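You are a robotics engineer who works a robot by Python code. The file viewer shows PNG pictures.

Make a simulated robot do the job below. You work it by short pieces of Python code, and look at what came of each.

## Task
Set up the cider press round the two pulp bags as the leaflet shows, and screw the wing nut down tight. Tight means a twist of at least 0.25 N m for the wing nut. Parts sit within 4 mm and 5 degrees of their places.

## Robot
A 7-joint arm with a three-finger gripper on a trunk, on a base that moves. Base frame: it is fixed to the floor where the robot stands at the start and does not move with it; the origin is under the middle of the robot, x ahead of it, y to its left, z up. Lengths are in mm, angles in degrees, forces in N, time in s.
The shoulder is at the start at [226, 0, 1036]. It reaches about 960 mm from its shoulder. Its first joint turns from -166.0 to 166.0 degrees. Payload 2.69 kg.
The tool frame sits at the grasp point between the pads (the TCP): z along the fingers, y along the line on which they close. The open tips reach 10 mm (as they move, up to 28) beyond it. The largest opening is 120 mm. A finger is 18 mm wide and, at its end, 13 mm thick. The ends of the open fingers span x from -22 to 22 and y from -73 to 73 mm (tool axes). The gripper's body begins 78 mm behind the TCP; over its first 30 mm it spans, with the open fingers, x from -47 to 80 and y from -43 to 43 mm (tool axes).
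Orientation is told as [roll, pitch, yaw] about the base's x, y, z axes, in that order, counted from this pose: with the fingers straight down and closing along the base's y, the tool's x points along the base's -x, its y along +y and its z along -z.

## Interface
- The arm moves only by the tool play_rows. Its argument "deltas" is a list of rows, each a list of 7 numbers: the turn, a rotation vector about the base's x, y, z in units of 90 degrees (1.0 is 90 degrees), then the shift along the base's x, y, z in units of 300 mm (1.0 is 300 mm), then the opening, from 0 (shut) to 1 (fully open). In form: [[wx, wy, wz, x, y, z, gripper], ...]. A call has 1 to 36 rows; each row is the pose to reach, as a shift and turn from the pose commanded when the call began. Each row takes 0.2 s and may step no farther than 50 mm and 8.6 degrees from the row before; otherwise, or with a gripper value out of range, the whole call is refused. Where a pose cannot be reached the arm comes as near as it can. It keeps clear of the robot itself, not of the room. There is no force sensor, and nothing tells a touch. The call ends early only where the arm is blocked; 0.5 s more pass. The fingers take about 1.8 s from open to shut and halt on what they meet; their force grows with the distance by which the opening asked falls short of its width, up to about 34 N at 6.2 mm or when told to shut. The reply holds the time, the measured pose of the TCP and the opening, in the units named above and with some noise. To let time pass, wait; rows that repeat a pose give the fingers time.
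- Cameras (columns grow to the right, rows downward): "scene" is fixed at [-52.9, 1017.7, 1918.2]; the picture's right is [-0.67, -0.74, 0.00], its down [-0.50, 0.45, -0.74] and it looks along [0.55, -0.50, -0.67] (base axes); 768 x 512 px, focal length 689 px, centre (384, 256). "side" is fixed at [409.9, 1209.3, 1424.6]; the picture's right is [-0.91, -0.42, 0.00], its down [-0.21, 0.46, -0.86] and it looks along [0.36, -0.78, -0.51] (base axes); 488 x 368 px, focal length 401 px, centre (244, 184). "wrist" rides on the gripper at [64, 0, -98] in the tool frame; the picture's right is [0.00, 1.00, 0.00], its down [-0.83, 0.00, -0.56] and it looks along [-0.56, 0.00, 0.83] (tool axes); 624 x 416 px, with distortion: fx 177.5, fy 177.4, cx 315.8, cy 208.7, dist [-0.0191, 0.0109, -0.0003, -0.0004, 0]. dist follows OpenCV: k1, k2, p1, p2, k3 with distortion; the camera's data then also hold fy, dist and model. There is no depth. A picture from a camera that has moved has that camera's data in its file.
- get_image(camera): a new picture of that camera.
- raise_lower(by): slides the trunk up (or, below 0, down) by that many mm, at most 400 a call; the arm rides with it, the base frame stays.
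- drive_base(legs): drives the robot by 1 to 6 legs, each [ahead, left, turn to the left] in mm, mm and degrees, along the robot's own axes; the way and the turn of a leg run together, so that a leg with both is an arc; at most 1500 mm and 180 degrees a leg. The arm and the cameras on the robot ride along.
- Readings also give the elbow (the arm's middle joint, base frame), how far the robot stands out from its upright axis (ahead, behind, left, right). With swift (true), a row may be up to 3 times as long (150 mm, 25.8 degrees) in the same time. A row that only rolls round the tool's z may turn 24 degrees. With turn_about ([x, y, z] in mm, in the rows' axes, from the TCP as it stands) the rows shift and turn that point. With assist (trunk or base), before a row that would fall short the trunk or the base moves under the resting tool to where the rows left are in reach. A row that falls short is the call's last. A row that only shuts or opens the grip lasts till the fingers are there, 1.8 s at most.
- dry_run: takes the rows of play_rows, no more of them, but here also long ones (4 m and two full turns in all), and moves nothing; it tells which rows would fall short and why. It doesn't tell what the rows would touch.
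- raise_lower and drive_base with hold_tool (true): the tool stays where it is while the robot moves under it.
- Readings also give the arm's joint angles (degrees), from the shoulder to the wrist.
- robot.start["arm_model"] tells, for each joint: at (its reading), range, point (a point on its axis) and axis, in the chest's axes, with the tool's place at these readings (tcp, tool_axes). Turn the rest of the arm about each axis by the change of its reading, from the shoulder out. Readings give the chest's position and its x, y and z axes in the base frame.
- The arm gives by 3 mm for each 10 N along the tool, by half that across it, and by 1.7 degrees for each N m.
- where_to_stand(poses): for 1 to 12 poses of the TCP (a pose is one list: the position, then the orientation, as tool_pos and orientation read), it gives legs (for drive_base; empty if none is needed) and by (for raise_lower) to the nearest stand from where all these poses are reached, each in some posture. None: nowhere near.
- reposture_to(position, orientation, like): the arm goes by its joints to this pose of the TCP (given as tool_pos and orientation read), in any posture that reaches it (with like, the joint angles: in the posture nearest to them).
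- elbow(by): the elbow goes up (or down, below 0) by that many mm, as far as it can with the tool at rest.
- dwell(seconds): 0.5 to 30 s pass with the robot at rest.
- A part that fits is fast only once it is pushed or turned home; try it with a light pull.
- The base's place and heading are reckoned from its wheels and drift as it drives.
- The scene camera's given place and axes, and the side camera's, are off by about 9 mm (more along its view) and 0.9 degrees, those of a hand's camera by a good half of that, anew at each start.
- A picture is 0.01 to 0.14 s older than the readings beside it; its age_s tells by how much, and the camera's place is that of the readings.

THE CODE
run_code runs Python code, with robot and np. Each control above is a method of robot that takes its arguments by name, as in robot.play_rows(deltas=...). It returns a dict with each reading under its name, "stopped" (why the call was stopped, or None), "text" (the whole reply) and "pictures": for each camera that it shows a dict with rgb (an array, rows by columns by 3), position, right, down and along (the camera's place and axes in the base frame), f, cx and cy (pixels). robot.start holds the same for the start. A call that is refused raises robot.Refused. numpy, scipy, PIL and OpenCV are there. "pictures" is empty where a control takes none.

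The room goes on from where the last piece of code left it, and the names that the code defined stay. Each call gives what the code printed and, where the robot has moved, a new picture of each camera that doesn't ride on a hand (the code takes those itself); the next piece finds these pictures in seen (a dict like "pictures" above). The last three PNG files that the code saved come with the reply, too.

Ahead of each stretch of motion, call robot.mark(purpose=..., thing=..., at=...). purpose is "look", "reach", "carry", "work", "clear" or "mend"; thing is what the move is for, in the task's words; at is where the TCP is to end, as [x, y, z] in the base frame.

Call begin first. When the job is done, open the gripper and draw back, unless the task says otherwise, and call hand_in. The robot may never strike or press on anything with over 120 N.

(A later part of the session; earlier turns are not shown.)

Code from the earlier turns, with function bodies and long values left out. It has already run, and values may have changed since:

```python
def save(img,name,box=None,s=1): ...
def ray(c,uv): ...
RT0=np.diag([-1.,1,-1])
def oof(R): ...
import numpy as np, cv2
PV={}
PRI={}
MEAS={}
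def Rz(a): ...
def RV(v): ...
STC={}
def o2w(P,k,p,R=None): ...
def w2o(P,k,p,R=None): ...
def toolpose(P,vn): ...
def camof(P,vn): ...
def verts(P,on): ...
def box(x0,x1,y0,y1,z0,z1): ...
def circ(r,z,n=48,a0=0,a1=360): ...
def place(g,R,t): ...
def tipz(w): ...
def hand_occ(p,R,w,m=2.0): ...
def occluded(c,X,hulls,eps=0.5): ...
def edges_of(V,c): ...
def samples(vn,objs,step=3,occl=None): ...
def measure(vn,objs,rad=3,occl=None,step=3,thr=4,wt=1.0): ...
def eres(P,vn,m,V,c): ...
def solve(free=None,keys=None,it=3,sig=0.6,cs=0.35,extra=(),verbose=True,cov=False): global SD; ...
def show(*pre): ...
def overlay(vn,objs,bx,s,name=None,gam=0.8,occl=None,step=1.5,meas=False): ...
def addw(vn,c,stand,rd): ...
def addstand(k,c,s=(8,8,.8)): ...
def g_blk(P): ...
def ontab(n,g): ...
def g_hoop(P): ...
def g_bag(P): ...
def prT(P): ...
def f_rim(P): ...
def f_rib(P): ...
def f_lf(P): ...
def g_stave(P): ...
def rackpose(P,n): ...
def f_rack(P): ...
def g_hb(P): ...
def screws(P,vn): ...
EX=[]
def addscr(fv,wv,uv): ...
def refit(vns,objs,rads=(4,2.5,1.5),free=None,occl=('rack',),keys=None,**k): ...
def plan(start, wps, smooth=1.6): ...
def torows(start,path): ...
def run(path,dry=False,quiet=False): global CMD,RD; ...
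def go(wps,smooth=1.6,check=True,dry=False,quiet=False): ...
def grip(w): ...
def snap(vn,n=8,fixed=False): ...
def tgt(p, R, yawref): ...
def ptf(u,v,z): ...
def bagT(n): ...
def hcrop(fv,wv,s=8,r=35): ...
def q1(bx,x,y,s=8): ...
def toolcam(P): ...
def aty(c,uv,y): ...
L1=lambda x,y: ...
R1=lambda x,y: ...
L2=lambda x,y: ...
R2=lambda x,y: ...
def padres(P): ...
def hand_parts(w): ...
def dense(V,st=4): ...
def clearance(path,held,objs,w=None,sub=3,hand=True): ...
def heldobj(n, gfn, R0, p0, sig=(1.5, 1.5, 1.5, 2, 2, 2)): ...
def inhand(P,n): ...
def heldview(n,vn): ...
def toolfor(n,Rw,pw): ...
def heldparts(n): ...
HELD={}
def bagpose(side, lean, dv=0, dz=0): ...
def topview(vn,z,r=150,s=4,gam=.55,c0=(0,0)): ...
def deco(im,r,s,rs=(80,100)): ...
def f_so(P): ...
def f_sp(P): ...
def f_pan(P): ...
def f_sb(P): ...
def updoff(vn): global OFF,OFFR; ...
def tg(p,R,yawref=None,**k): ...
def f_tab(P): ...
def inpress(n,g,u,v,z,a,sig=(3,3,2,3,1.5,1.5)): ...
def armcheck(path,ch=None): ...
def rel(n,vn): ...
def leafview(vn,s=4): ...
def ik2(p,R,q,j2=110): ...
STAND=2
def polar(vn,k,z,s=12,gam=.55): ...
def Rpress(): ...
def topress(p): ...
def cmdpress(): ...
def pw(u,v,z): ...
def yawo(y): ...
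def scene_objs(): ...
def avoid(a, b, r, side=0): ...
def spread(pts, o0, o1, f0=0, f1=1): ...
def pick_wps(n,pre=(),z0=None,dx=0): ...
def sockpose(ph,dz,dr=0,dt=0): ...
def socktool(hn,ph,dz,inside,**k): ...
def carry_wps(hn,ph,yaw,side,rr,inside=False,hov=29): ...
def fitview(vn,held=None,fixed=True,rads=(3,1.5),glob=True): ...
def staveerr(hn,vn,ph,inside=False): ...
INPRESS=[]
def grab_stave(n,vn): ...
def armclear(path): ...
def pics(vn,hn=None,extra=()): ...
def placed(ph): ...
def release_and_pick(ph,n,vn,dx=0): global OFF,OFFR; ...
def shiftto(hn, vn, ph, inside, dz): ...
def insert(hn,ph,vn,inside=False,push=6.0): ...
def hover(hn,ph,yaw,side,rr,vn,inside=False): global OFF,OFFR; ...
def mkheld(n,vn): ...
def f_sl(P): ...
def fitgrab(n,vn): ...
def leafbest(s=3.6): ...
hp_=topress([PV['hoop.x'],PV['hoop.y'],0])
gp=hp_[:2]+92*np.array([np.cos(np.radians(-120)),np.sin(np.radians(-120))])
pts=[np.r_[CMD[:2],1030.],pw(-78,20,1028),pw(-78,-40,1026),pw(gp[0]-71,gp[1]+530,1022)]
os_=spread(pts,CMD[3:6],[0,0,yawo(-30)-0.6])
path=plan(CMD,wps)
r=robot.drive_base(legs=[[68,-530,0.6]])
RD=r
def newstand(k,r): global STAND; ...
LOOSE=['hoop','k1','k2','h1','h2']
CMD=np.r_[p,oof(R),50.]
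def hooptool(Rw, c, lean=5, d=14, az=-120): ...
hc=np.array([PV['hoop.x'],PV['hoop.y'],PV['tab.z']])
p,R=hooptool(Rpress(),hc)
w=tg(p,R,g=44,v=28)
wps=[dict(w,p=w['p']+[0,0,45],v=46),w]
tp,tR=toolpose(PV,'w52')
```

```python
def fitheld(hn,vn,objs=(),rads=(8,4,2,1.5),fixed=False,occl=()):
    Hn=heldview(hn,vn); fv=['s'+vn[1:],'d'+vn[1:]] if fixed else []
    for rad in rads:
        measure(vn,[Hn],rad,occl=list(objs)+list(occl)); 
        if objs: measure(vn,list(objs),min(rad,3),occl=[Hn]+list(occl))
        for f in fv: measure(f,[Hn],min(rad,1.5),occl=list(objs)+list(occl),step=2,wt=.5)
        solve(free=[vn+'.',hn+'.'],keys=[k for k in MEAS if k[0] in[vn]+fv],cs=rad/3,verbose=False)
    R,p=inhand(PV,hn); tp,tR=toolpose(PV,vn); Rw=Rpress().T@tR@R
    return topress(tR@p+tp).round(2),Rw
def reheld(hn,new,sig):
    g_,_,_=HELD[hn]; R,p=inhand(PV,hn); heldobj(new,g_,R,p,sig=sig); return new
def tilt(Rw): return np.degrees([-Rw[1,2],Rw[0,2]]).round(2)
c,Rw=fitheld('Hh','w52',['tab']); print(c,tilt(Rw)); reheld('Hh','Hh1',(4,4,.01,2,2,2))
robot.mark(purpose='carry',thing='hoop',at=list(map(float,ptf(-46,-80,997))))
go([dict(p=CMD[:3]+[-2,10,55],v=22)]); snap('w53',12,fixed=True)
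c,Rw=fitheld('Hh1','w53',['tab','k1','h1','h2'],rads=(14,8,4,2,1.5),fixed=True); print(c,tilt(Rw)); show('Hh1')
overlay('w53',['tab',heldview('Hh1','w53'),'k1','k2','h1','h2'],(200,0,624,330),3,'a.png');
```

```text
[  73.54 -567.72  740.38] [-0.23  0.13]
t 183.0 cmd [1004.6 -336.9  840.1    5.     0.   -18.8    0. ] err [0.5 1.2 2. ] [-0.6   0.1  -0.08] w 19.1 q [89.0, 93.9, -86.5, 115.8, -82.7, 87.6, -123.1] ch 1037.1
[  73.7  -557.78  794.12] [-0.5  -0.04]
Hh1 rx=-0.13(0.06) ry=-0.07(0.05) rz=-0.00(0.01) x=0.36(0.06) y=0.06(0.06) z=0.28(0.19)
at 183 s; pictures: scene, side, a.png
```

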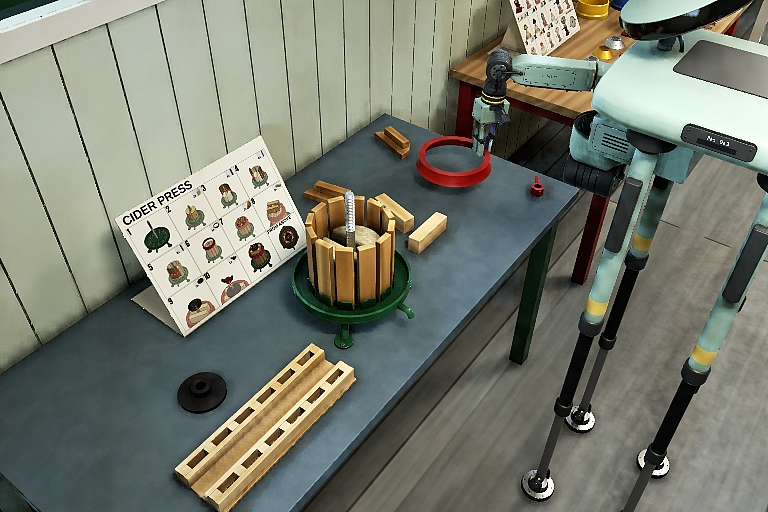

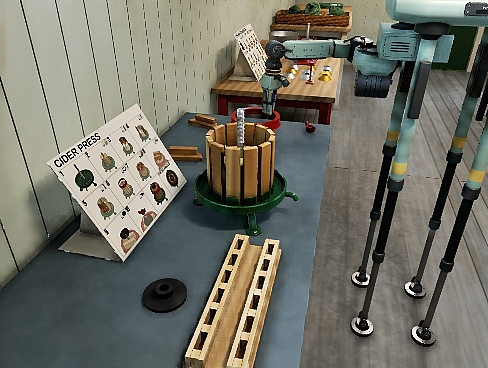

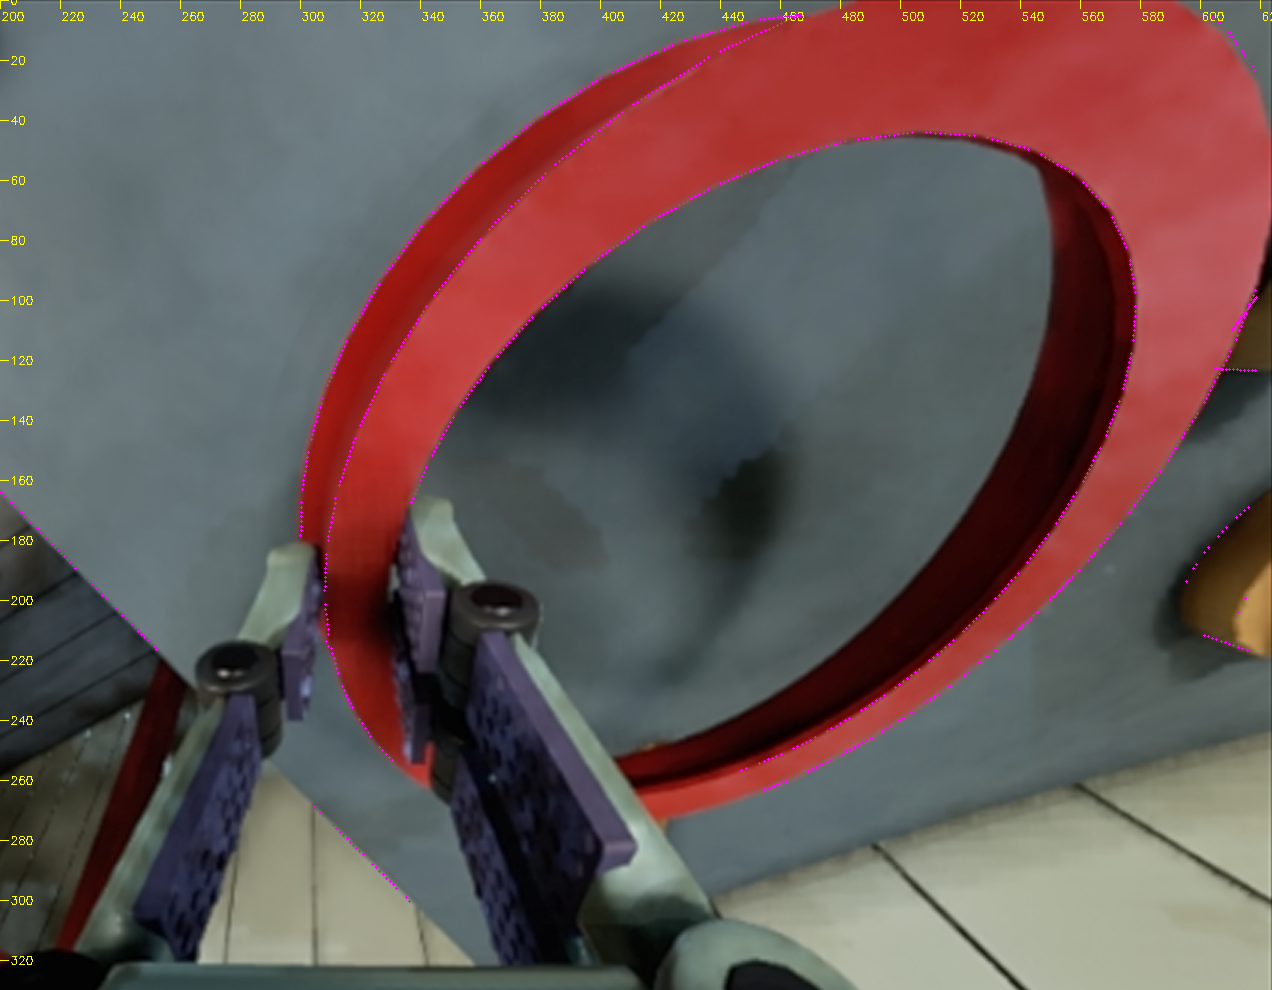

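```python
updoff('w53'); OFF=np.array([0,0,0.5]); OFFR=RV([-.3,.1,0])
def hoopw(u,v,z,**k): return tg(*toolfor('Hh1',Rpress(),ptf(u,v,z)),**k)
wps=[hoopw(35,-260,1035),hoopw(12,-135,1068),hoopw(0,-15,1066),hoopw(0,0,1045,v=32),hoopw(0,0,987,v=28)]
path=plan(CMD,wps); print(len(path),clearance(path,heldparts('Hh1'),['spin','lf']+INPRESS,w=19),armclear(path)); go(wps,dry=True)
for q,e,el,wr in armcheck(path)[::3]: print(q.round(0),round(e,1))
```

```text
Traceback (most recent call last):
  File "code66", line 4, in <module>
    wps=[hoopw(35,-260,1035),hoopw(12,-135,1068),hoopw(0,-15,1066),hoopw(0,0,1045,v=32),hoopw(0,0,987,v=28)]
                                                                   ~~~~~^^^^^^^^^^^^^^^
TypeError: hoopw() got multiple values for argument 'v'
at 183 s; pictures: none, as the robot has not moved
```

```python
def hoopw(a,b,z,**k): return tg(*toolfor('Hh1',Rpress(),ptf(a,b,z)),**k)
wps=[hoopw(35,-260,1035),hoopw(12,-135,1068),hoopw(0,-15,1066),hoopw(0,0,1045,v=32),hoopw(0,0,987,v=28)]
path=plan(CMD,wps); print(len(path),clearance(path,heldparts('Hh1'),['spin','lf']+INPRESS,w=19),armclear(path)); go(wps,dry=True)
for q,e,el,wr in armcheck(path)[::3]: print(q.round(0),round(e,1))
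```

```text
19 {('held', 'spin'): (17.6, 12.7), ('held', 'p330'): (8.4, 19.0), ('held', 'p0'): (9.0, 19.0), ('held', 'p30'): (9.0, 19.0), ('held', 'p60'): (9.2, 19.0), ('held', 'p90'): (8.9, 19.0), ('held', 'p120'): (8.6, 19.0), ('held', 'p150'): (8.9, 19.0), ('held', 'p180'): (7.9, 19.0), ('held', 'p210'): (8.1, 19.0), ('held', 'p240'): (8.3, 19.0), ('held', 'p270'): (8.4, 19.0), ('held', 'p300'): (8.0, 19.0), ('hand', 'p270'): (25.7, 19.0), ('hand', 'p240'): (24.9, 19.0), ('hand', 'p210'): (26.2, 19.0), ('hand', 'p300'): (28.6, 19.0)} ((186, 18, [-50.0, -460.0, 1223.0]), [12.0, 120.0, -77.0, 104.0, -61.0, 90.0, -54.0])
19 rows every row is in reach
[  89.   94.  -85.  117.  -82.   88. -122.] 0.0
[  82.  102.  -75.  124.  -71.   91. -106.] 0.0
[ 72. 112. -66. 123. -58.  92. -92.] 0.0
[ 58. 123. -61. 115. -48.  93. -82.] 0.0
[ 33. 124. -63. 106. -51.  97. -64.] 0.0
[ 12. 123. -73.  97. -57.  96. -57.] 0.0
[ 12. 120. -77. 104. -61.  90. -54.] 0.0
at 183 s; pictures: scene, side
```

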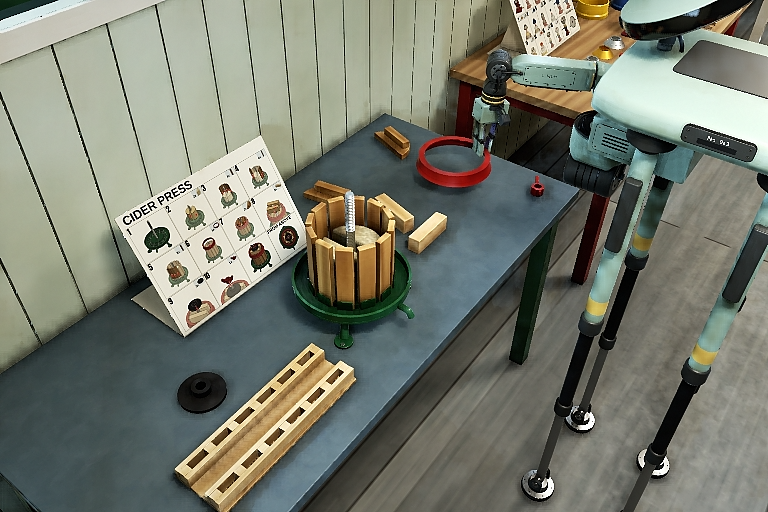

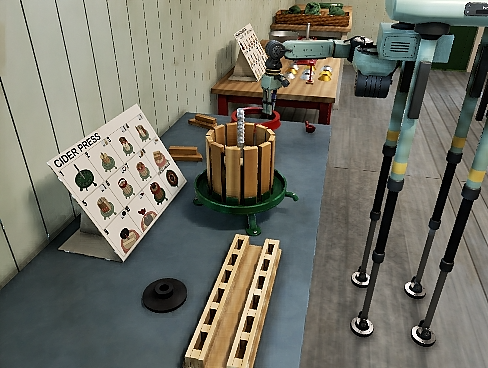

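```python
go(wps,check=False); snap('w54',16,fixed=True); reheld('Hh1','Hh2',(1.5,1.5,.01,1,1,1))
PRESS=['pan','spin','pb1','pb2']+INPRESS
Hn=heldview('Hh2','w54')
for rad in(6,3):
    measure('w54',PRESS+['k1','k2','lf'],rad,occl=[Hn,'so']); solve(free=['w54.','st3.'],keys=[k for k in MEAS if k[0] in('w54','w51')],cs=rad/3,verbose=False)
c,Rw=fitheld('Hh2','w54',PRESS+['k1','k2','lf'],rads=(3,2,1.5),fixed=True,occl=['so']); solve(extra=EX,cs=.4,it=2)
c,Rw=fitheld('Hh2','w54',PRESS+['k1','k2','lf'],rads=(1.5,),fixed=True,occl=['so']); print(c,tilt(Rw),updoff('w54')); show('Hh2','w54','st3')
overlay('w54',PRESS+[Hn,'k1','k2','lf'],(200,0,624,330),3.3,'a.png');
```

```text
t 187.1 cmd [ 824.1  195.8 1032.5    5.     0.2  -18.9    0. ] err [-2.4  1.1 -0.4] [-0.2  -0.14 -0.09] w 19.1 q [9.3, 111.6, -71.4, 103.3, -67.4, 98.0, -50.2] ch 1036.7
n 42472 med 0.187
[ -1.72   0.07 987.64] [0.23 0.06] (array([-2.44,  0.6 ,  0.9 ]), array([-0.18, -0.09, -0.04]))
Hh2 rx=0.01(0.05) ry=0.31(0.05) rz=0.00(0.01) x=-0.47(0.06) y=-0.48(0.06) z=-0.00(0.17)
w54 rx=-0.01(0.03) ry=0.03(0.02) rz=-0.05(0.02) x=0.56(0.09) y=-0.21(0.10) z=0.75(0.12)
st3 x=-9.94 y=-3.47 a=0.10
at 187 s; pictures: scene, side, a.png
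```

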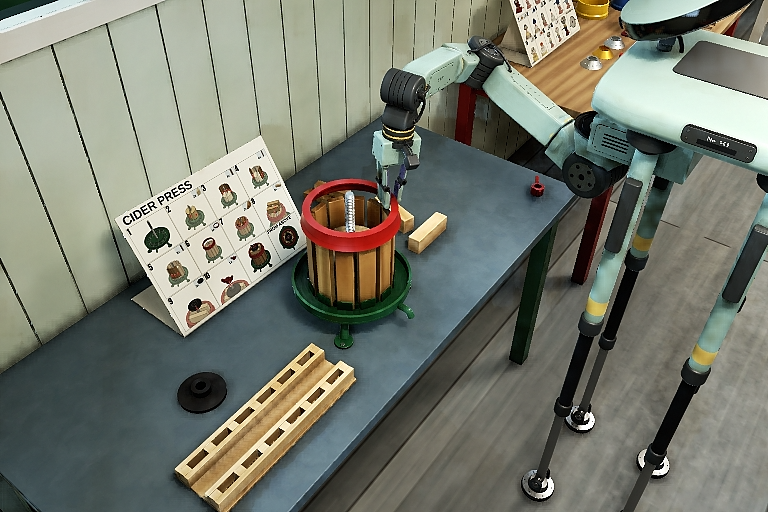

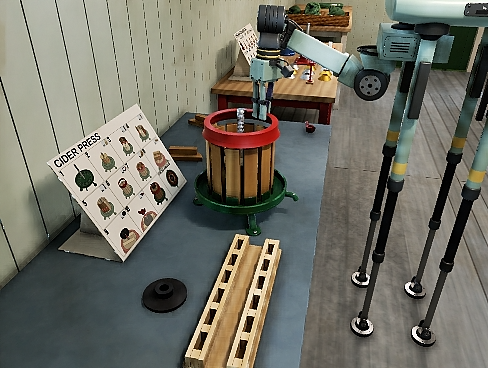

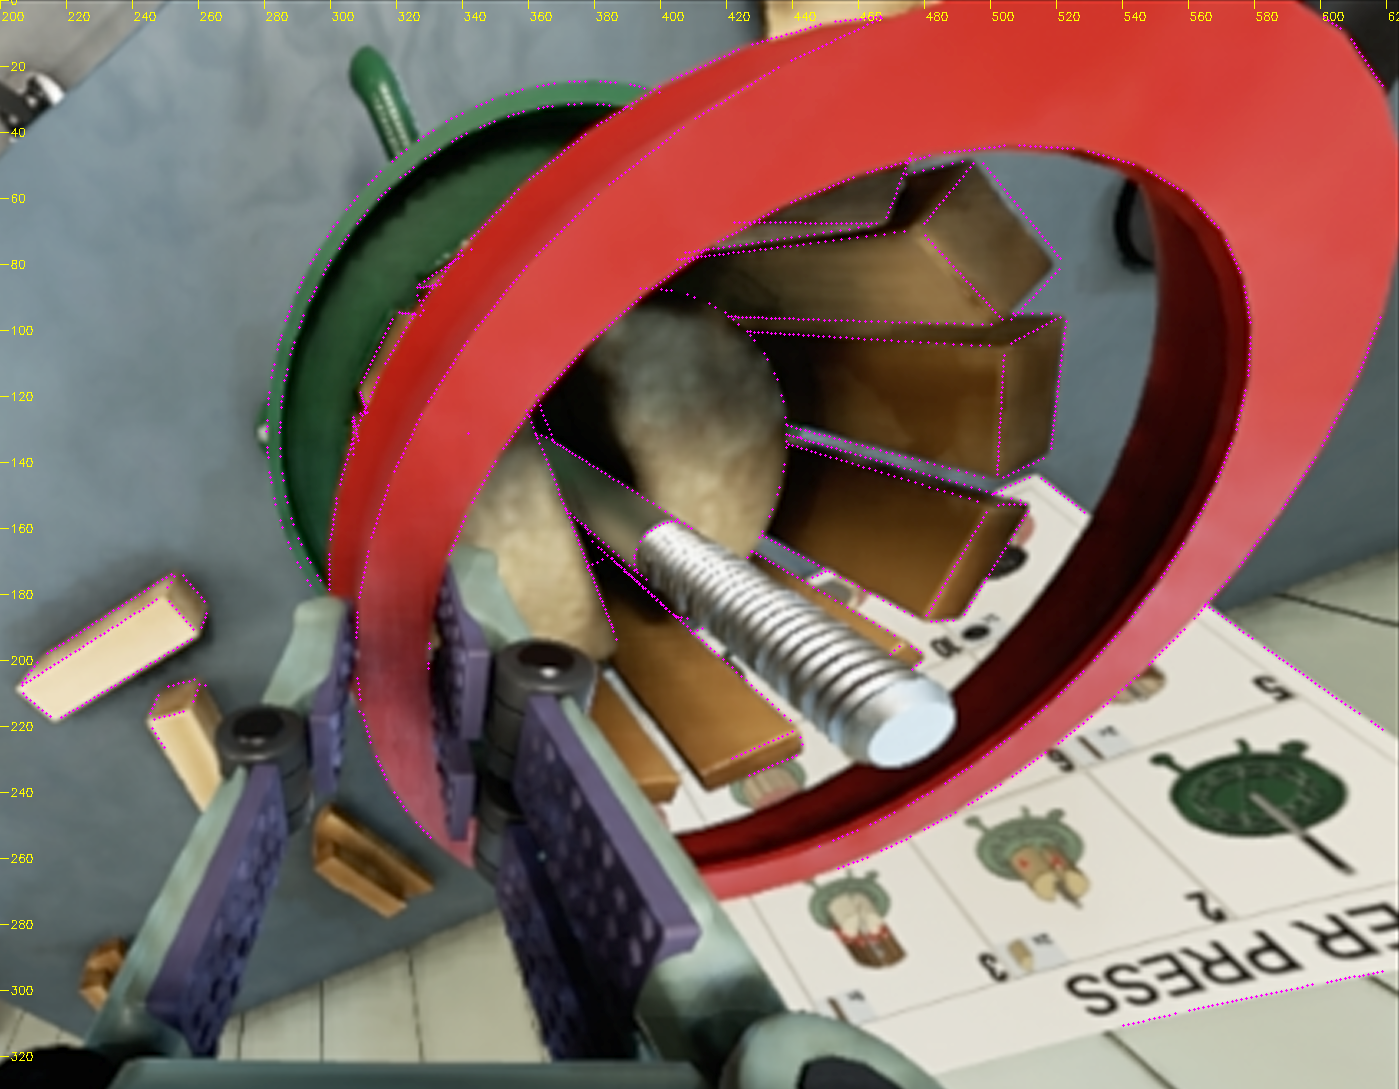

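```python
R,p=inhand(PV,'Hh2'); tips=np.array([[x,y,27.7] for x in(-22,22) for y in(9.55,-9.55)]); print(((tips-p)@R@Rz(-120)).round(2))
d=Rz(-PV['st3.a'])@Rpress()@(np.array([0.35,0.6,0])-[c[0],c[1],0])
go([dict(p=CMD[:3]+d+[0,0,-10],v=10),dict(p=CMD[:3]+d+[0,0,948.3-c[2]],v=8)],check=False,smooth=1)
snap('w55',16,fixed=True); reheld('Hh2','Hh3',(2,2,.01,1,1,1.5))
c,Rw=fitheld('Hh3','w55',PRESS+['k1','k2','lf'],rads=(5,3,2,1.5),fixed=True,occl=['so']); print(c,tilt(Rw),updoff('w55')); show('Hh3','w55')
overlay('w55',PRESS+[heldview('Hh3','w55'),'k1','k2','lf'],(200,0,624,330),3.3,'a.png');
```

```text
[[ 81.95  23.55  19.26]
 [100.98  23.51  17.69]
 [ 81.85 -20.45  19.17]
 [100.89 -20.49  17.6 ]]
t 188.5 cmd [826.  196.8 993.2   5.    0.2 -18.9   0. ] err [-1.2  0.2 12.2] [ 0.65 -1.38  0.02] w 19.1 q [10.0, 109.7, -73.8, 106.4, -70.8, 95.0, -49.4] ch 1037.0
[  1.28   1.15 960.75] [ 0.49 -1.26] (array([-2.59,  0.71, 12.15]), array([ 0.65, -1.41,  0.04]))
Hh3 rx=0.33(0.05) ry=-0.04(0.05) rz=-0.00(0.01) x=-0.03(0.06) y=0.18(0.06) z=0.26(0.18)
w55 rx=-0.03(0.03) ry=-0.06(0.03) rz=-0.09(0.02) x=-0.50(0.08) y=0.66(0.09) z=-0.38(0.10)
at 189 s; pictures: scene, side, a.png
```

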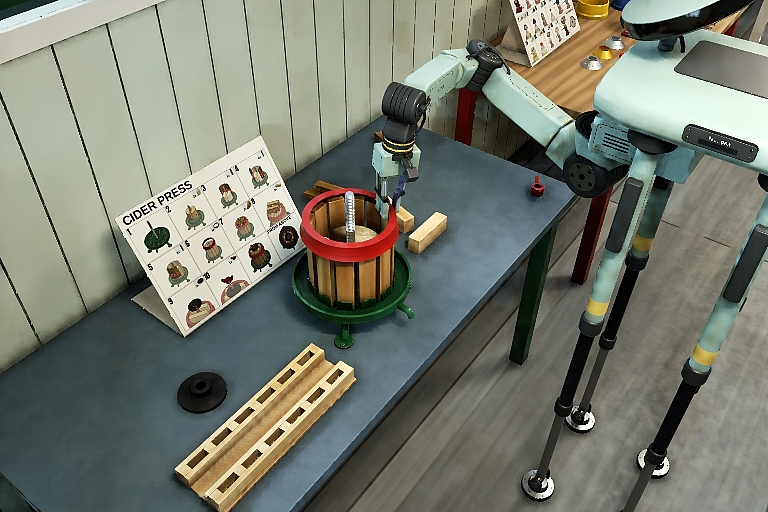

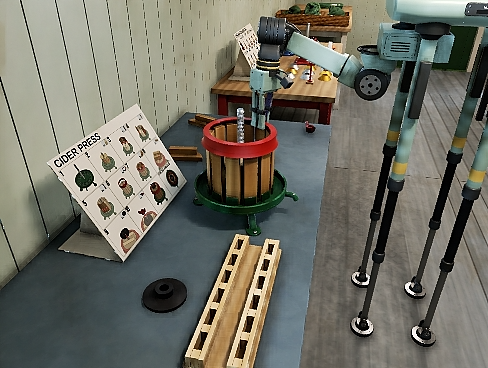

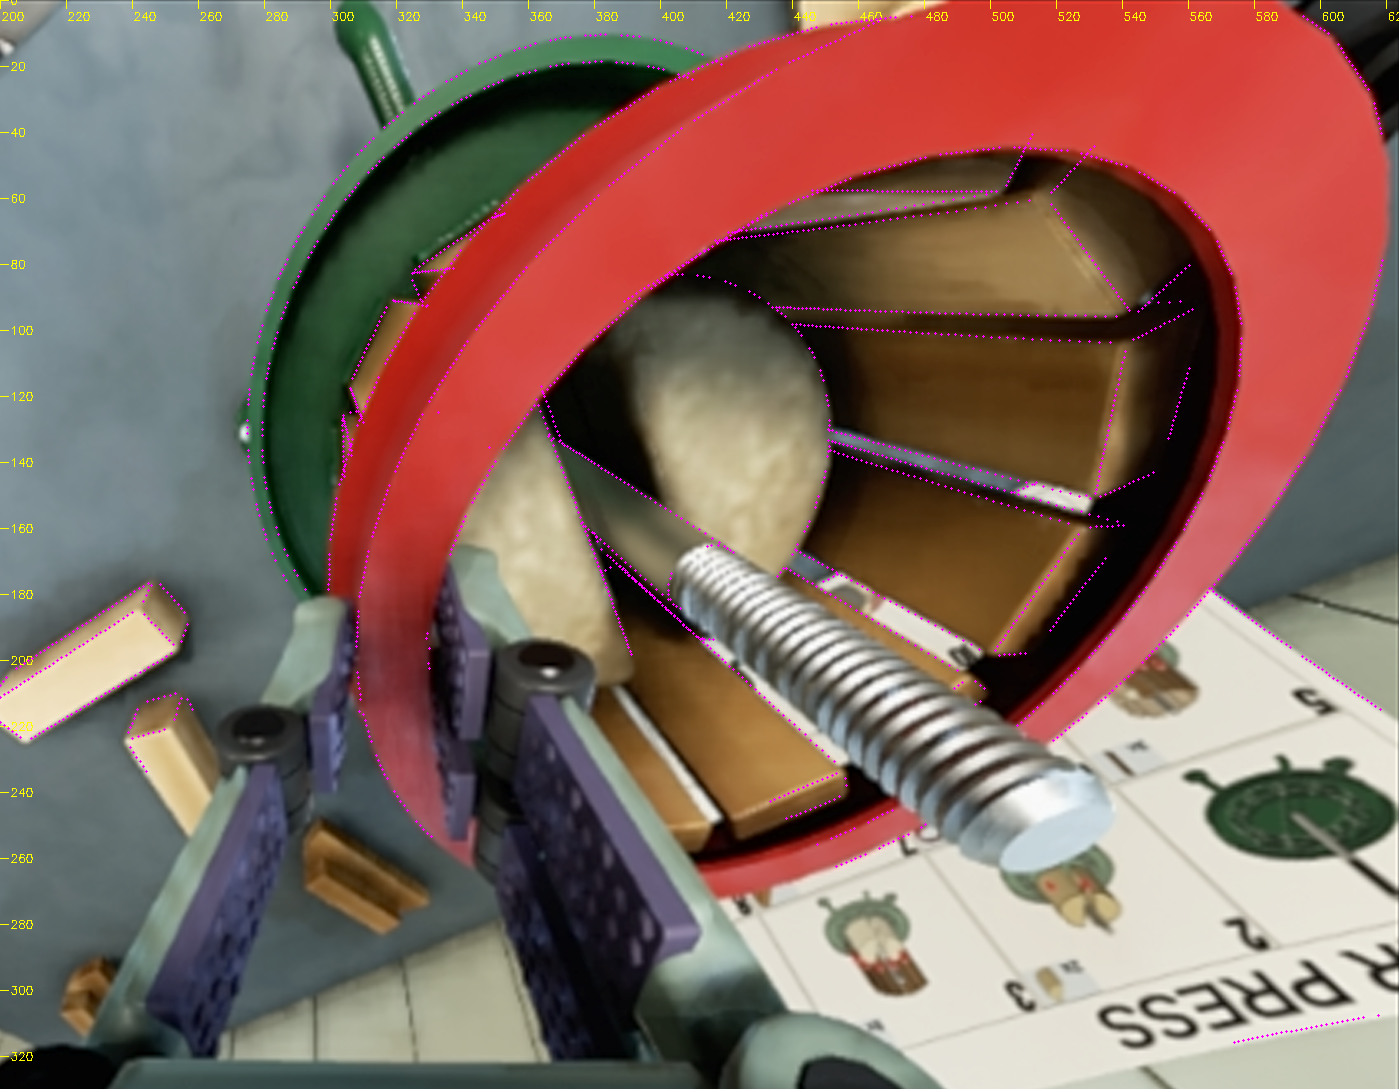

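```python
for k in [k for k in MEAS if k[0][1:]=='55']: del MEAS[k]
robot.mark(purpose='clear',thing='hoop',at=list(map(float,CMD[:3]+[0,0,11.5])))
go([dict(p=CMD[:3]+[0,0,11.5],v=12)],check=False,smooth=1); grip(34)
snap('w56',16,fixed=True); inpress('ph',g_hoop,0,0,949.5-PV['pr.zf'],0,sig=(2,2,5,0,2,2))
for rad in(8,4,2,1.5):
    measure('w56',['ph'],rad,occl=PRESS); measure('w56',PRESS+['k1','k2','lf'],min(rad,3),occl=['ph','so'])
    for f in('s56','d56'): measure(f,['ph'],min(rad,2),occl=PRESS,step=2,wt=.5)
    solve(free=['w56.','ph.'],keys=[k for k in MEAS if k[0][1:]=='56'],cs=rad/3,verbose=False)
show('ph','w56'); print('hoop top',PV['pr.zf']+PV['ph.z']+PV['hp.H'],'stave top',PV['pr.zf']+PV['sv.zb']+PV['sv.L'],updoff('w56'))
overlay('w56',PRESS+['ph','k1','k2','lf'],(200,0,624,330),3.3,'a.png');
```

```text
t 189.3 cmd [ 826.   196.8 1004.7    5.     0.2  -18.9    0. ] err [ 0.6 -1.6  0.3] [ 0.02 -0.43 -0.09] w 19.1 q [9.9, 109.7, -73.6, 105.7, -69.9, 95.7, -49.9] ch 1036.1
t 190.1 cmd [ 826.   196.8 1004.7    5.     0.2  -18.9   34. ] err [ 0.4  0.5 -1.2] [-0.07 -0.08 -0.09] w 33.6 q [10.0, 109.5, -73.7, 105.6, -69.9, 95.6, -50.0] ch 1036.3
ph u=0.78(0.06) v=-0.59(0.08) z=139.78(0.13) a=0.00 rx=-0.07(0.07) ry=-0.01(0.05)
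w56 rx=0.09(0.03) ry=-0.12(0.03) rz=-0.06(0.02) x=0.06(0.08) y=-0.81(0.08) z=0.15(0.11)
hoop top 982.5062964257309 stave top 978.786173688086 (array([-0.4 , -0.15, -0.04]), array([-0.  , -0.23,  0.04]))
at 190 s; pictures: scene, side, a.png
```

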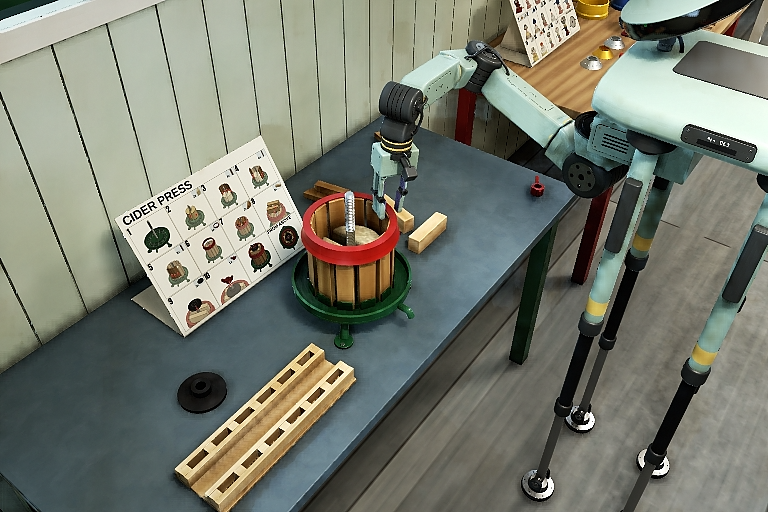

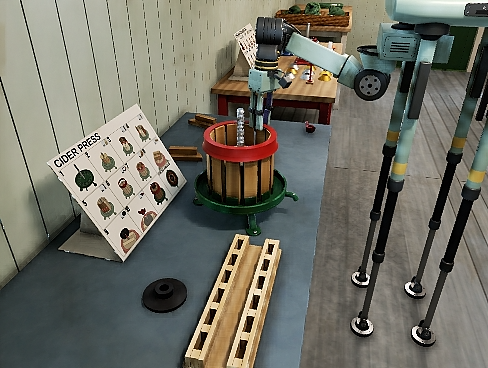

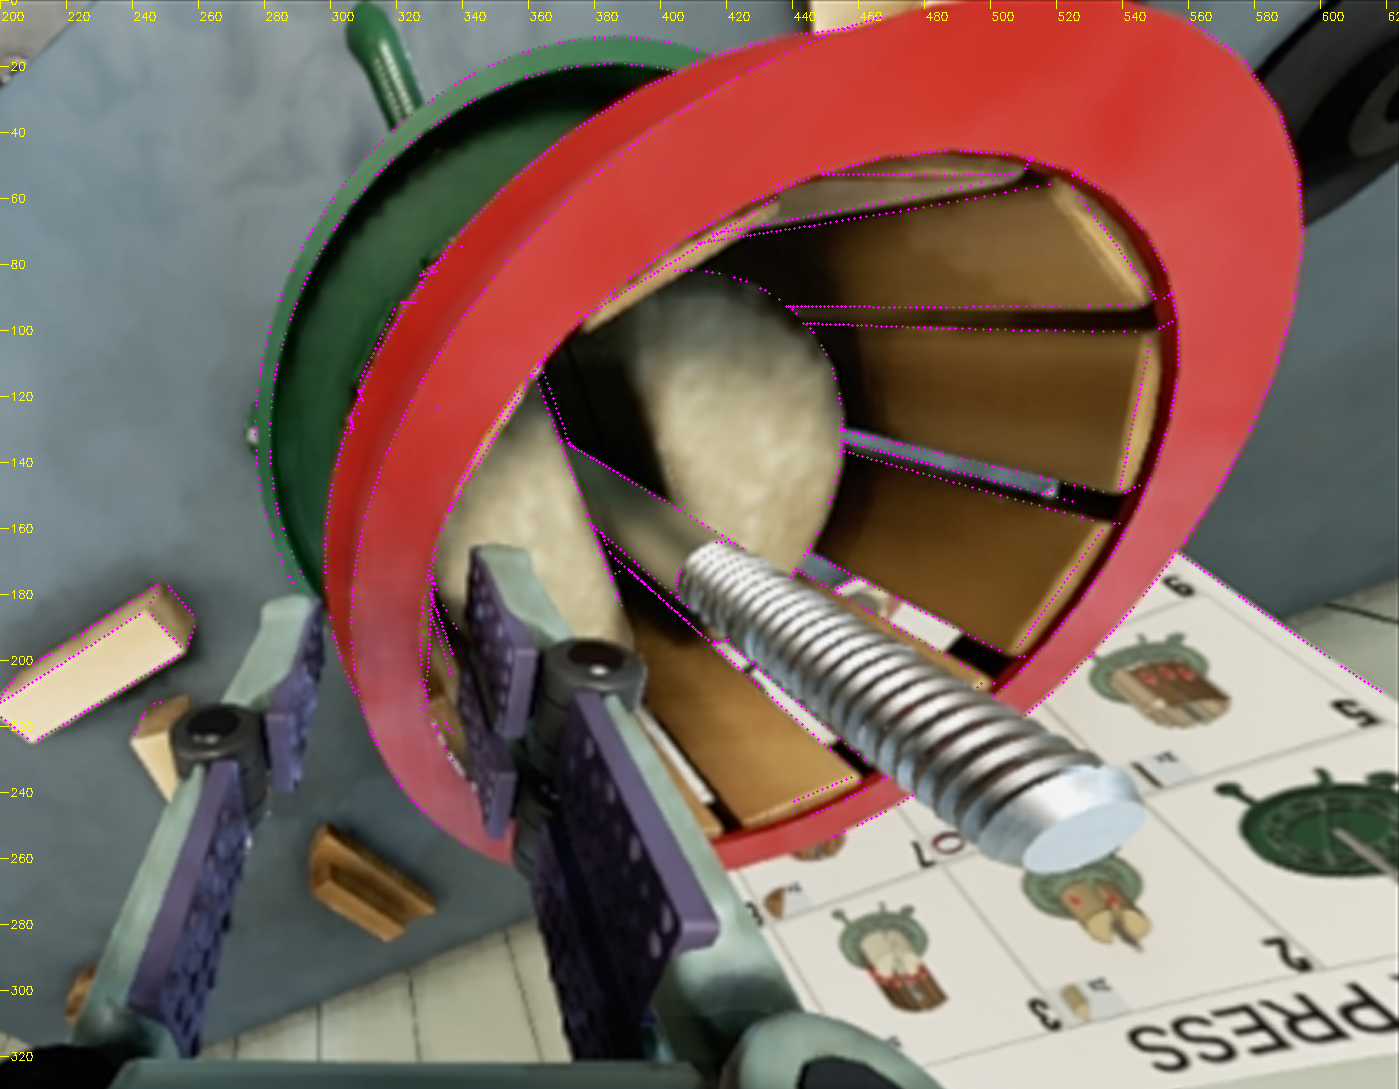

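```python
def onaxis(vn,uv):
    c=camof(PV,vn); d=ray(c,uv); o=c['position']; a=np.array([PV['pr.x'],PV['pr.y']]); t=(a-o[:2])@d[:2]/(d[:2]@d[:2]); q=o+t*d; return q[2].round(2),np.linalg.norm(q[:2]-a).round(2)
print('tip',onaxis('w56',(200+1084/3.3,836/3.3)),onaxis('w54',(200+906/3.3,732/3.3)))
tc=toolcam(PV)
def atx(c,uv,x): d=ray(c,uv); return (c['position']+d*(x-c['position'][0])/d[0]).round(1)
print('knuckle',atx(tc,(200+206/3.3,727/3.3),10.5),'tip',atx(tc,(200+300/3.3,598/3.3),9),atx(tc,(200+480/3.3,547/3.3),22),'link outer',atx(tc,(200+110/3.3,1000/3.3),9),tipz(33.6))
def hand_parts(w):
    zt=tipz(w); zk=zt-50; out=[]
    for sg,xs in((-1,[0]),(1,[-13,13])):
        for x in xs:
            yk=w/2+12.6; disc=lambda y,z,r,h:np.array([[x+s*h,sg*(y+r*np.cos(a)),z+r*np.sin(a)] for s in(-1,1) for a in np.arange(8)*np.pi/4])
            y0,y1=sorted((sg*w/2,sg*(w/2+13.5))); out.append(np.vstack([box(x-9,x+9,y0,y1,zt-48,zt),box(x-9,x+9,*sorted((sg*(w/2+8),sg*(w/2+17))),zk,zk+3)]))
            out.append(disc(yk,zk,7,11)); out.append(np.vstack([disc(yk,zk,6,9),disc(27,-82,8,9)])); out.append(disc(27,-82,11,11))
    out+=[box(-26,26,-44,44,-140,-84),box(-24,24,-22,22,-90,-78),box(-47,0,-30,30,-135,-88),box(25,84,-22,22,-140,-95),np.vstack([circ(40,-140,12),circ(45,-200,12)]),np.vstack([circ(62,-200,12),circ(62,-285,12)])]
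    return out
def cyl_dist(Pp):
    r=np.hypot(Pp[:,0],Pp[:,1]); z=Pp[:,2]
    ds=np.where(z<1049,r-10.2,np.hypot(np.maximum(r-10.2,0),z-1049))
    ap=(Pp[:,:2]@np.array([[np.cos(a),np.sin(a)] for a in np.radians(np.arange(12)*30)]).T).max(1)
    db=np.where(z<979,81.2-ap,np.hypot(np.maximum(81.2-ap,0),z-979)); dh=np.where(z<982.5,84.3-r,np.hypot(np.maximum(84.3-r,0),z-982.5))
    return ds.min(),np.minimum(db,dh).min()
def hbgrasp(two_in,th,a,zl,lean_sign):
    # in the board's frame: x to the curved side, y along the handle; the hand leans toward lean_sign*y
    R=RV([-lean_sign*th,0,0])@Rz(90 if two_in else -90)@RT0; zt=tipz(23.2)
    tip=np.array([PV['hb.hx'],lean_sign*a,PV['hb.t']+zl+22*np.sin(np.radians(th))]); return tip-R[:,2]*zt,R
HP=np.vstack([dense(x,2)[0] for x in hand_parts(28)]); ZBAG=PV['pr.zf']+PV['bg.H']
for two in(0,1):
  for th in(0,10,15,20,25):
    for zl in(2.5,6):
        best=max(((min(d),a,np.round(d,1)) for a in range(-10,42,2) for p,R in[hbgrasp(two,th,a,zl,-1)] for d in[cyl_dist((HP@R.T+p+[12.3,0,ZBAG])@Rz(-90).T)]),key=lambda x:x[0])
        print('two_in',two,'th',th,'zl',zl,'a',best[1],best[2])
```

```text
tip (np.float64(1053.95), np.float64(0.6)) (np.float64(1053.42), np.float64(0.12))
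knuckle [ 10.5 -30.6 -23.9] tip [  9.  -21.9  27.9] [22.  19.1 26.6] link outer [  9.  -29.5 -67.3] 27.999666665740733
two_in 0 th 0 zl 2.5 a 28 [-8.1 -9. ]
two_in 0 th 0 zl 6 a 16 [-2.  -2.7]
two_in 0 th 10 zl 2.5 a 0 [0.3 0. ]
two_in 0 th 10 zl 6 a 0 [0.8 1.8]
two_in 0 th 15 zl 2.5 a -8 [0.8 1.3]
two_in 0 th 15 zl 6 a -2 [0.8 1.3]
two_in 0 th 20 zl 2.5 a -10 [0.8 0. ]
two_in 0 th 20 zl 6 a -8 [0.8 1.2]
two_in 0 th 25 zl 2.5 a -10 [ 0.8 -1.5]
two_in 0 th 25 zl 6 a -10 [ 0.8 -0.1]
two_in 1 th 0 zl 2.5 a 32 [-4.2 -4.5]
two_in 1 th 0 zl 6 a 28 [-2.5 -2.2]
two_in 1 th 10 zl 2.5 a 14 [0.8 1. ]
two_in 1 th 10 zl 6 a 14 [0.8 1.5]
two_in 1 th 15 zl 2.5 a 4 [0.8 2.9]
two_in 1 th 15 zl 6 a 12 [0.9 1. ]
two_in 1 th 20 zl 2.5 a 8 [1.  0.9]
two_in 1 th 20 zl 6 a 8 [1.  1.5]
two_in 1 th 25 zl 2.5 a 2 [0.8 0.8]
two_in 1 th 25 zl 6 a 4 [1.2 2. ]
at 190 s; pictures: none, as the robot has not moved
```

```python
PV['pr.zs']=1053.7; PRI['pr.zs']=(1053.7,0)
def cyl_dist(Pp):
    r=np.hypot(Pp[:,0],Pp[:,1]); z=Pp[:,2]
    ds=np.where(z<1050,r-10.2,np.where((r-10.2)>(z-1050),np.hypot(r-10.2,z-1050),np.maximum((r-10.2+z-1050)/1.414,z-1053.7)))
    ap=(Pp[:,:2]@np.array([[np.cos(a),np.sin(a)] for a in np.radians(np.arange(12)*30)]).T).max(1)
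    db=np.where(z<979,81.2-ap,np.hypot(np.maximum(81.2-ap,0),z-979)); dh=np.where(z<982.5,84.3-r,np.hypot(np.maximum(84.3-r,0),z-982.5))
    return ds.min(),np.minimum(db,dh).min()
HP=np.vstack([dense(x,2.5)[0] for x in hand_parts(27)[:-2]])
out=[]
for two in(0,1):
  for th in(0,10,15,20,25,30):
    for zl in(2.5,5,7.5):
      for dv in(13.2,):
        for ln in(0,3):
          Q=RV([0,ln,0]); pv=np.array([64,0,0.])
          best=max(((min(d),a,np.round(d,1)) for a in range(-20,36,2) for p,R in[hbgrasp(two,th,a,zl,-1)] for d in[cyl_dist((((HP@R.T+p)-pv)@Q.T+pv+[dv,0,ZBAG])@Rz(-90).T)]),key=lambda x:x[0])
          out.append((round(best[0],1),two,th,zl,ln,best[1],best[2]))
for o in sorted(out,key=lambda x:-x[0])[:30]: print(o)
```

```text
(np.float64(2.8), 1, 10, 7.5, 3, -18, array([4.6, 2.8]))
(np.float64(2.8), 1, 30, 7.5, 3, -18, array([6.5, 2.8]))
(np.float64(2.7), 1, 15, 7.5, 3, -18, array([6.3, 2.7]))
(np.float64(2.7), 1, 20, 7.5, 3, -18, array([6.3, 2.7]))
(np.float64(2.7), 1, 25, 7.5, 3, -18, array([6.5, 2.7]))
(np.float64(2.6), 1, 25, 5, 3, -20, array([6.3, 2.6]))
(np.float64(2.6), 1, 30, 5, 3, -20, array([6.4, 2.6]))
(np.float64(2.5), 1, 0, 7.5, 3, -12, array([3. , 2.5]))
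(np.float64(2.5), 1, 10, 5, 3, -18, array([2.8, 2.5]))
(np.float64(2.5), 1, 15, 5, 3, -20, array([4.1, 2.5]))
(np.float64(2.5), 1, 20, 5, 3, -20, array([6.1, 2.5]))
(np.float64(2.5), 1, 30, 7.5, 0, 0, array([2.8, 2.5]))
(np.float64(2.3), 1, 10, 2.5, 3, -6, array([2.5, 2.3]))
(np.float64(2.3), 1, 15, 2.5, 3, -18, array([2.6, 2.3]))
(np.float64(2.3), 1, 20, 2.5, 3, -20, array([4.3, 2.3]))
(np.float64(2.3), 1, 25, 7.5, 0, 4, array([2.6, 2.3]))
(np.float64(2.2), 0, 15, 7.5, 0, -6, array([2.2, 2.6]))
(np.float64(2.2), 0, 20, 7.5, 0, -10, array([2.2, 2.2]))
(np.float64(2.2), 1, 15, 5, 0, 6, array([2.2, 3.1]))
(np.float64(2.2), 1, 15, 7.5, 0, 6, array([2.2, 4. ]))
(np.float64(2.2), 1, 20, 2.5, 0, 0, array([2.2, 2.5]))
(np.float64(2.2), 1, 20, 5, 0, 4, array([2.2, 2.5]))
(np.float64(2.2), 1, 20, 7.5, 0, 4, array([2.2, 3.6]))
(np.float64(2.2), 1, 25, 2.5, 0, -8, array([2.2, 3.5]))
(np.float64(2.2), 1, 25, 5, 0, -8, array([2.2, 4.6]))
(np.float64(2.2), 1, 30, 2.5, 0, -10, array([2.2, 2.4]))
(np.float64(2.2), 1, 30, 5, 0, -10, array([2.2, 3.8]))
(np.float64(2.1), 0, 0, 7.5, 3, 0, array([3. , 2.1]))
(np.float64(2.0), 1, 15, 2.5, 0, 6, array([2.2, 2. ]))
(np.float64(2.0), 1, 25, 2.5, 3, -20, array([6.2, 2. ]))
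at 190 s; pictures: none, as the robot has not moved
```

```python
pg_,Rg_=hbgrasp(1,15,6,6,-1)
print([np.round(cyl_dist((dense(x,2)[0]@Rg_.T+pg_+[13.2,0,ZBAG])@Rz(-90).T),1).tolist() for x in hand_parts(27.4)])
PRESS=['pan','spin','pb1','pb2','ph']+INPRESS
def objT(n): return Rz(PV[n+'.a']),np.array([PV[n+'.x'],PV[n+'.y'],PV['tab.z']])
OFF=np.array([-1.5,-0.5,-0.5]); OFFR=RV([0,0,0])
Rb,tb=objT('h1'); w=tg(Rb@pg_+tb,Rb@Rg_,g=44,v=26); print(w)
pts=[CMD[:3]+[0,0,26],pw(40,-190,1015),w['p']+[0,0,42]]; os_=spread(pts,CMD[3:6],w['o'])
wps=[dict(p=pts[0],v=30)]+[dict(p=p,o=o,g=44) for p,o in zip(pts[1:],os_)]+[w]
path=plan(CMD,wps); print(len(path),{k:v for k,v in clearance(path,[],['ph','spin','lf','h1','k1','k2']).items()},armclear(path))
robot.mark(purpose='reach',thing='half board',at=list(map(float,w['p'])))
go(wps); grip(0); snap('w57',12,fixed=True)
def holdfrom(n,vn,hn,gfn,others,sig=(1,1,2,1.5,2,1)):
    for rad in(4,2,1.5):
        measure(vn,others,rad,occl=[n]); solve(free=[vn+'.'],keys=[k for k in MEAS if k[0]==vn],cs=rad/3,verbose=False)
    tp,tR=toolpose(PV,vn); Rb,tb=objT(n); heldobj(hn,gfn,tR.T@Rb,tR.T@(tb-tp),sig=sig)
    c,Rw=fitheld(hn,vn,others,rads=(5,3,1.5)); print('off',updoff(vn),'part',c,tilt(Rw),'was',topress(tb).round(2)); show(hn)
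holdfrom('h1','w57','Hc',g_hb,['tab','lf','h2']); R,p=inhand(PV,'Hc'); print('tcp in board',(-R.T@p).round(2),'planned',pg_.round(2))
overlay('w57',['tab','lf','h2',heldview('Hc','w57')],(100,0,560,330),3,'a.png');
```

```text
[[49.0, 3.4], [55.1, 3.5], [56.3, 5.2], [55.8, 54.4], [4.6, 46.1], [2.0, 52.0], [2.4, 53.9], [3.8, 75.2], [10.5, 31.6], [13.9, 32.5], [16.1, 34.7], [25.7, 57.5], [6.2, 63.1], [15.6, 57.8], [14.5, 73.7], [56.4, 58.7], [58.6, 113.6], [113.9, 165.8]]
{'p': array([1182.13,   63.11,  794.85]), 'o': array([  0.  , -15.  ,  21.67]), 'g': 44, 'v': 26}
14 {('hand', 'ph'): (4.3, 1.0), ('hand', 'h1'): (4.9, 14.0)} ((170, 0, [-25.0, -453.0, 1169.0]), [27.0, 89.0, -90.0, 80.0, -102.0, 78.0, -136.0])
t 193.4 cmd [1182.1   63.1  794.9    0.   -15.    21.7   44. ] err [0.3 2.  0.9] [ 0.   -0.   -0.17] w 43.6 q [27.1, 87.7, -89.7, 80.7, -102.8, 79.0, -135.8] ch 1038.8
t 194.3 cmd [1182.1   63.1  794.9    0.   -15.    21.7    0. ] err [0.4 1.8 1.2] [ 0.   -0.   -0.17] w 24.0 q [27.1, 87.7, -89.7, 80.7, -102.8, 79.0, -135.8] ch 1038.8
off (array([-0.66,  0.85,  0.93]), array([-0.09,  0.21,  0.04])) part [ 286.42 -248.    740.01] [ 0.25 -0.37] was [ 285.96 -248.91  739.21]
Hc rx=-0.15(0.24) ry=-0.41(0.16) rz=0.16(0.10) x=-0.30(0.10) y=0.66(0.14) z=-0.56(0.24)
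tcp in board [ 31.97 -12.05  55.96] planned [ 32.26 -13.18  55.14]
at 194 s; pictures: scene, side, a.png
```

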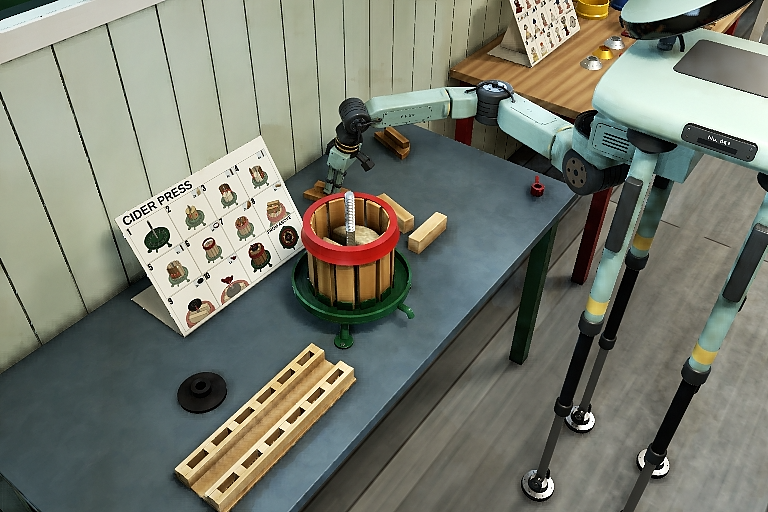

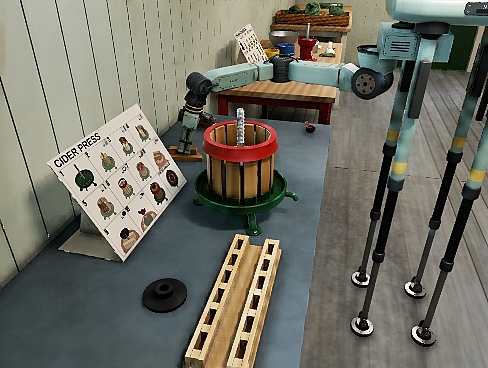

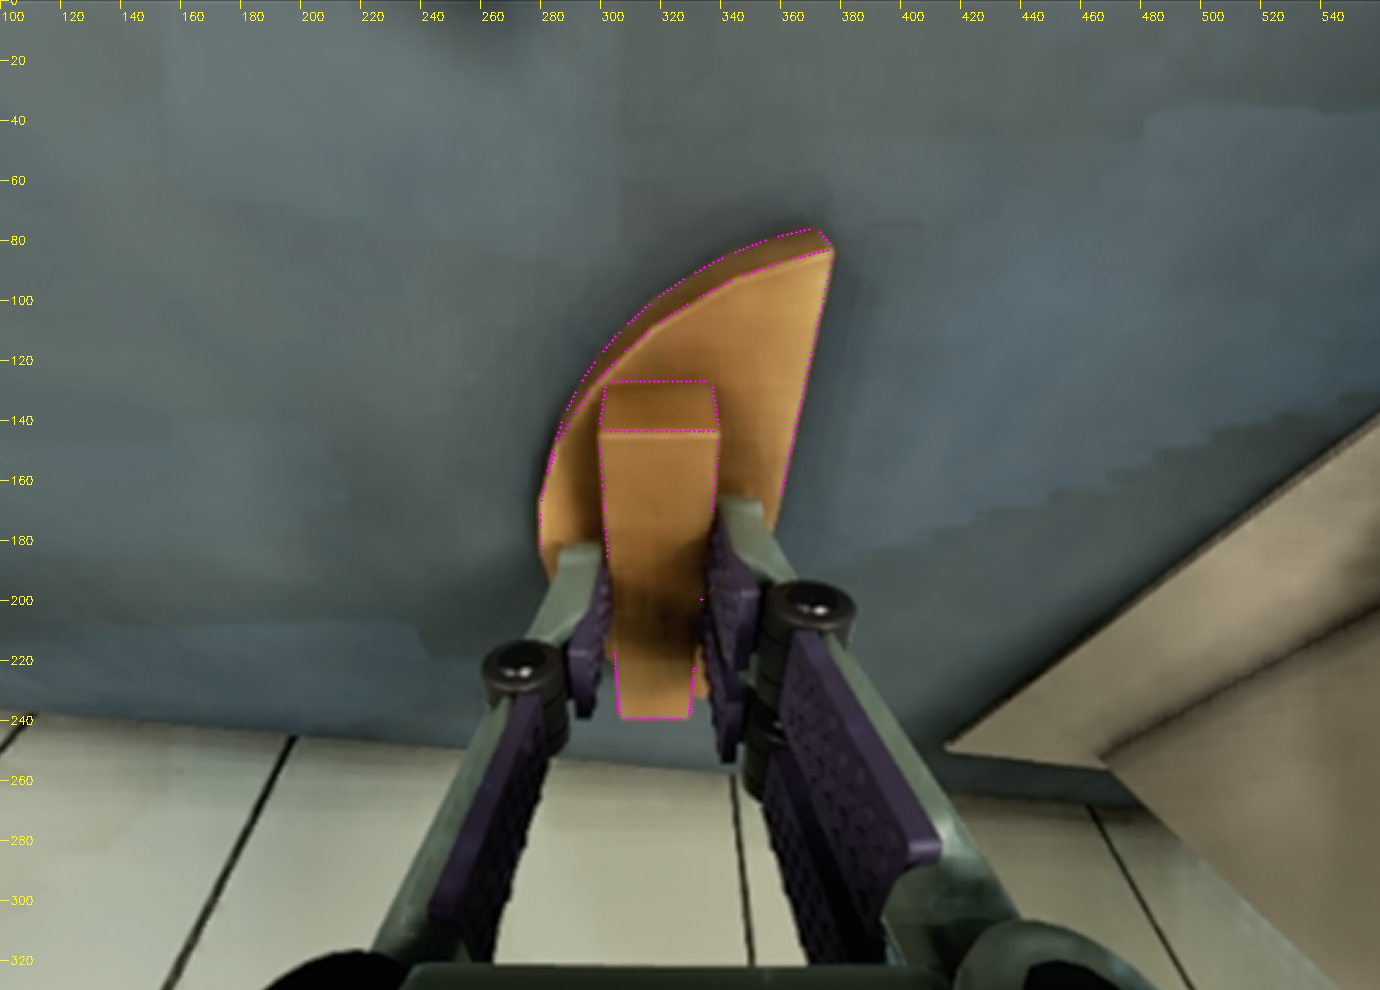

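```python
def hbpose(side,dv,z): Rp,t=prT(PV); R=Rp@Rz(90*side); return R,R@[dv,0,0]+t+[0,0,z]
lift=CMD[:3]+[-3,0,30]; OFF=np.array([-1.2,0.3,0.3]); OFFR=RV([-.1,-.1,0])
wh=tg(*toolfor('Hc',*hbpose(-1,18,991)),v=14)
pts=[lift,tg(*toolfor('Hc',*hbpose(-1,125,1003)))['p']+[35,7,0],wh['p']+[0,0,12]]; os_=spread(pts,CMD[3:6],wh['o'],0,.8)
wps=[dict(p=lift,v=30)]+[dict(p=p,o=o) for p,o in zip(pts[1:],os_)]+[wh]; wps[2]['v']=38
path=plan(CMD,wps); print(len(path),clearance(path,heldparts('Hc'),['ph','spin','lf','pan','k1','k2']+INPRESS,w=24),armclear(path))
robot.mark(purpose='carry',thing='half board',at=list(map(float,wh['p']-[0,0,75])))
go(wps); snap('w58',16,fixed=True)
def locate(vn,hn,objs,rads=(5,3),fixed=True):
    Hn=heldview(hn,vn)
    for rad in rads:
        measure(vn,objs,rad,occl=[Hn,'so']); solve(free=[vn+'.'],keys=[k for k in MEAS if k[0]==vn and k[1]!=Hn],cs=rad/3,verbose=False)
    c,Rw=fitheld(hn,vn,objs,rads=(3,2,1.5),fixed=fixed,occl=['so']); print('part',c,'tilt',tilt(Rw),'yaw',np.degrees(np.arctan2(Rw[1,0],Rw[0,0])).round(2),'off',updoff(vn)); show(hn,vn); return c,Rw
reheld('Hc','Hc1',(1,2,1,1,.5,1)); c,Rw=locate('w58','Hc1',PRESS+['k1','k2','lf'])
overlay('w58',PRESS+[heldview('Hc1','w58')],(170,0,520,300),4,'a.png',gam=.7);
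```

```text
15 {('held', 'ph'): (8.3, 15.0), ('held', 'p300'): (11.8, 15.0), ('held', 'p240'): (12.3, 15.0), ('held', 'p270'): (12.2, 15.0), ('held', 'p330'): (11.8, 15.0), ('held', 'p210'): (12.1, 15.0), ('held', 'p0'): (12.4, 15.0), ('held', 'p180'): (12.0, 15.0), ('hand', 'spin'): (12.0, 15.0), ('held', 'spin'): (7.6, 15.0), ('hand', 'ph'): (29.2, 15.0), ('hand', 'p240'): (29.8, 15.0)} ((181, 14, [-33.0, -402.0, 1196.0]), [1.0, 114.0, -76.0, 97.0, -78.0, 103.0, -82.0])
t 197.7 cmd [ 851.2  234.4 1046.7   -0.1  -14.3   11.4    0. ] err [0.2 2.2 0.9] [-0.17 -0.25 -0.05] w 24.0 q [0.7, 114.1, -75.3, 96.1, -78.5, 103.3, -82.3] ch 1038.1
part [  0.37 -16.68 991.96] tilt [-0.13  0.47] yaw -89.84 off (array([-0.74,  1.72,  1.3 ]), array([-0.03, -0.09,  0.12]))
Hc1 rx=0.18(0.23) ry=0.47(0.13) rz=-0.09(0.09) x=-0.22(0.09) y=0.11(0.13) z=-0.08(0.18)
w58 rx=0.14(0.02) ry=0.05(0.03) rz=0.03(0.02) x=0.03(0.06) y=-0.26(0.07) z=-0.45(0.08)
at 198 s; pictures: scene, side, a.png
```

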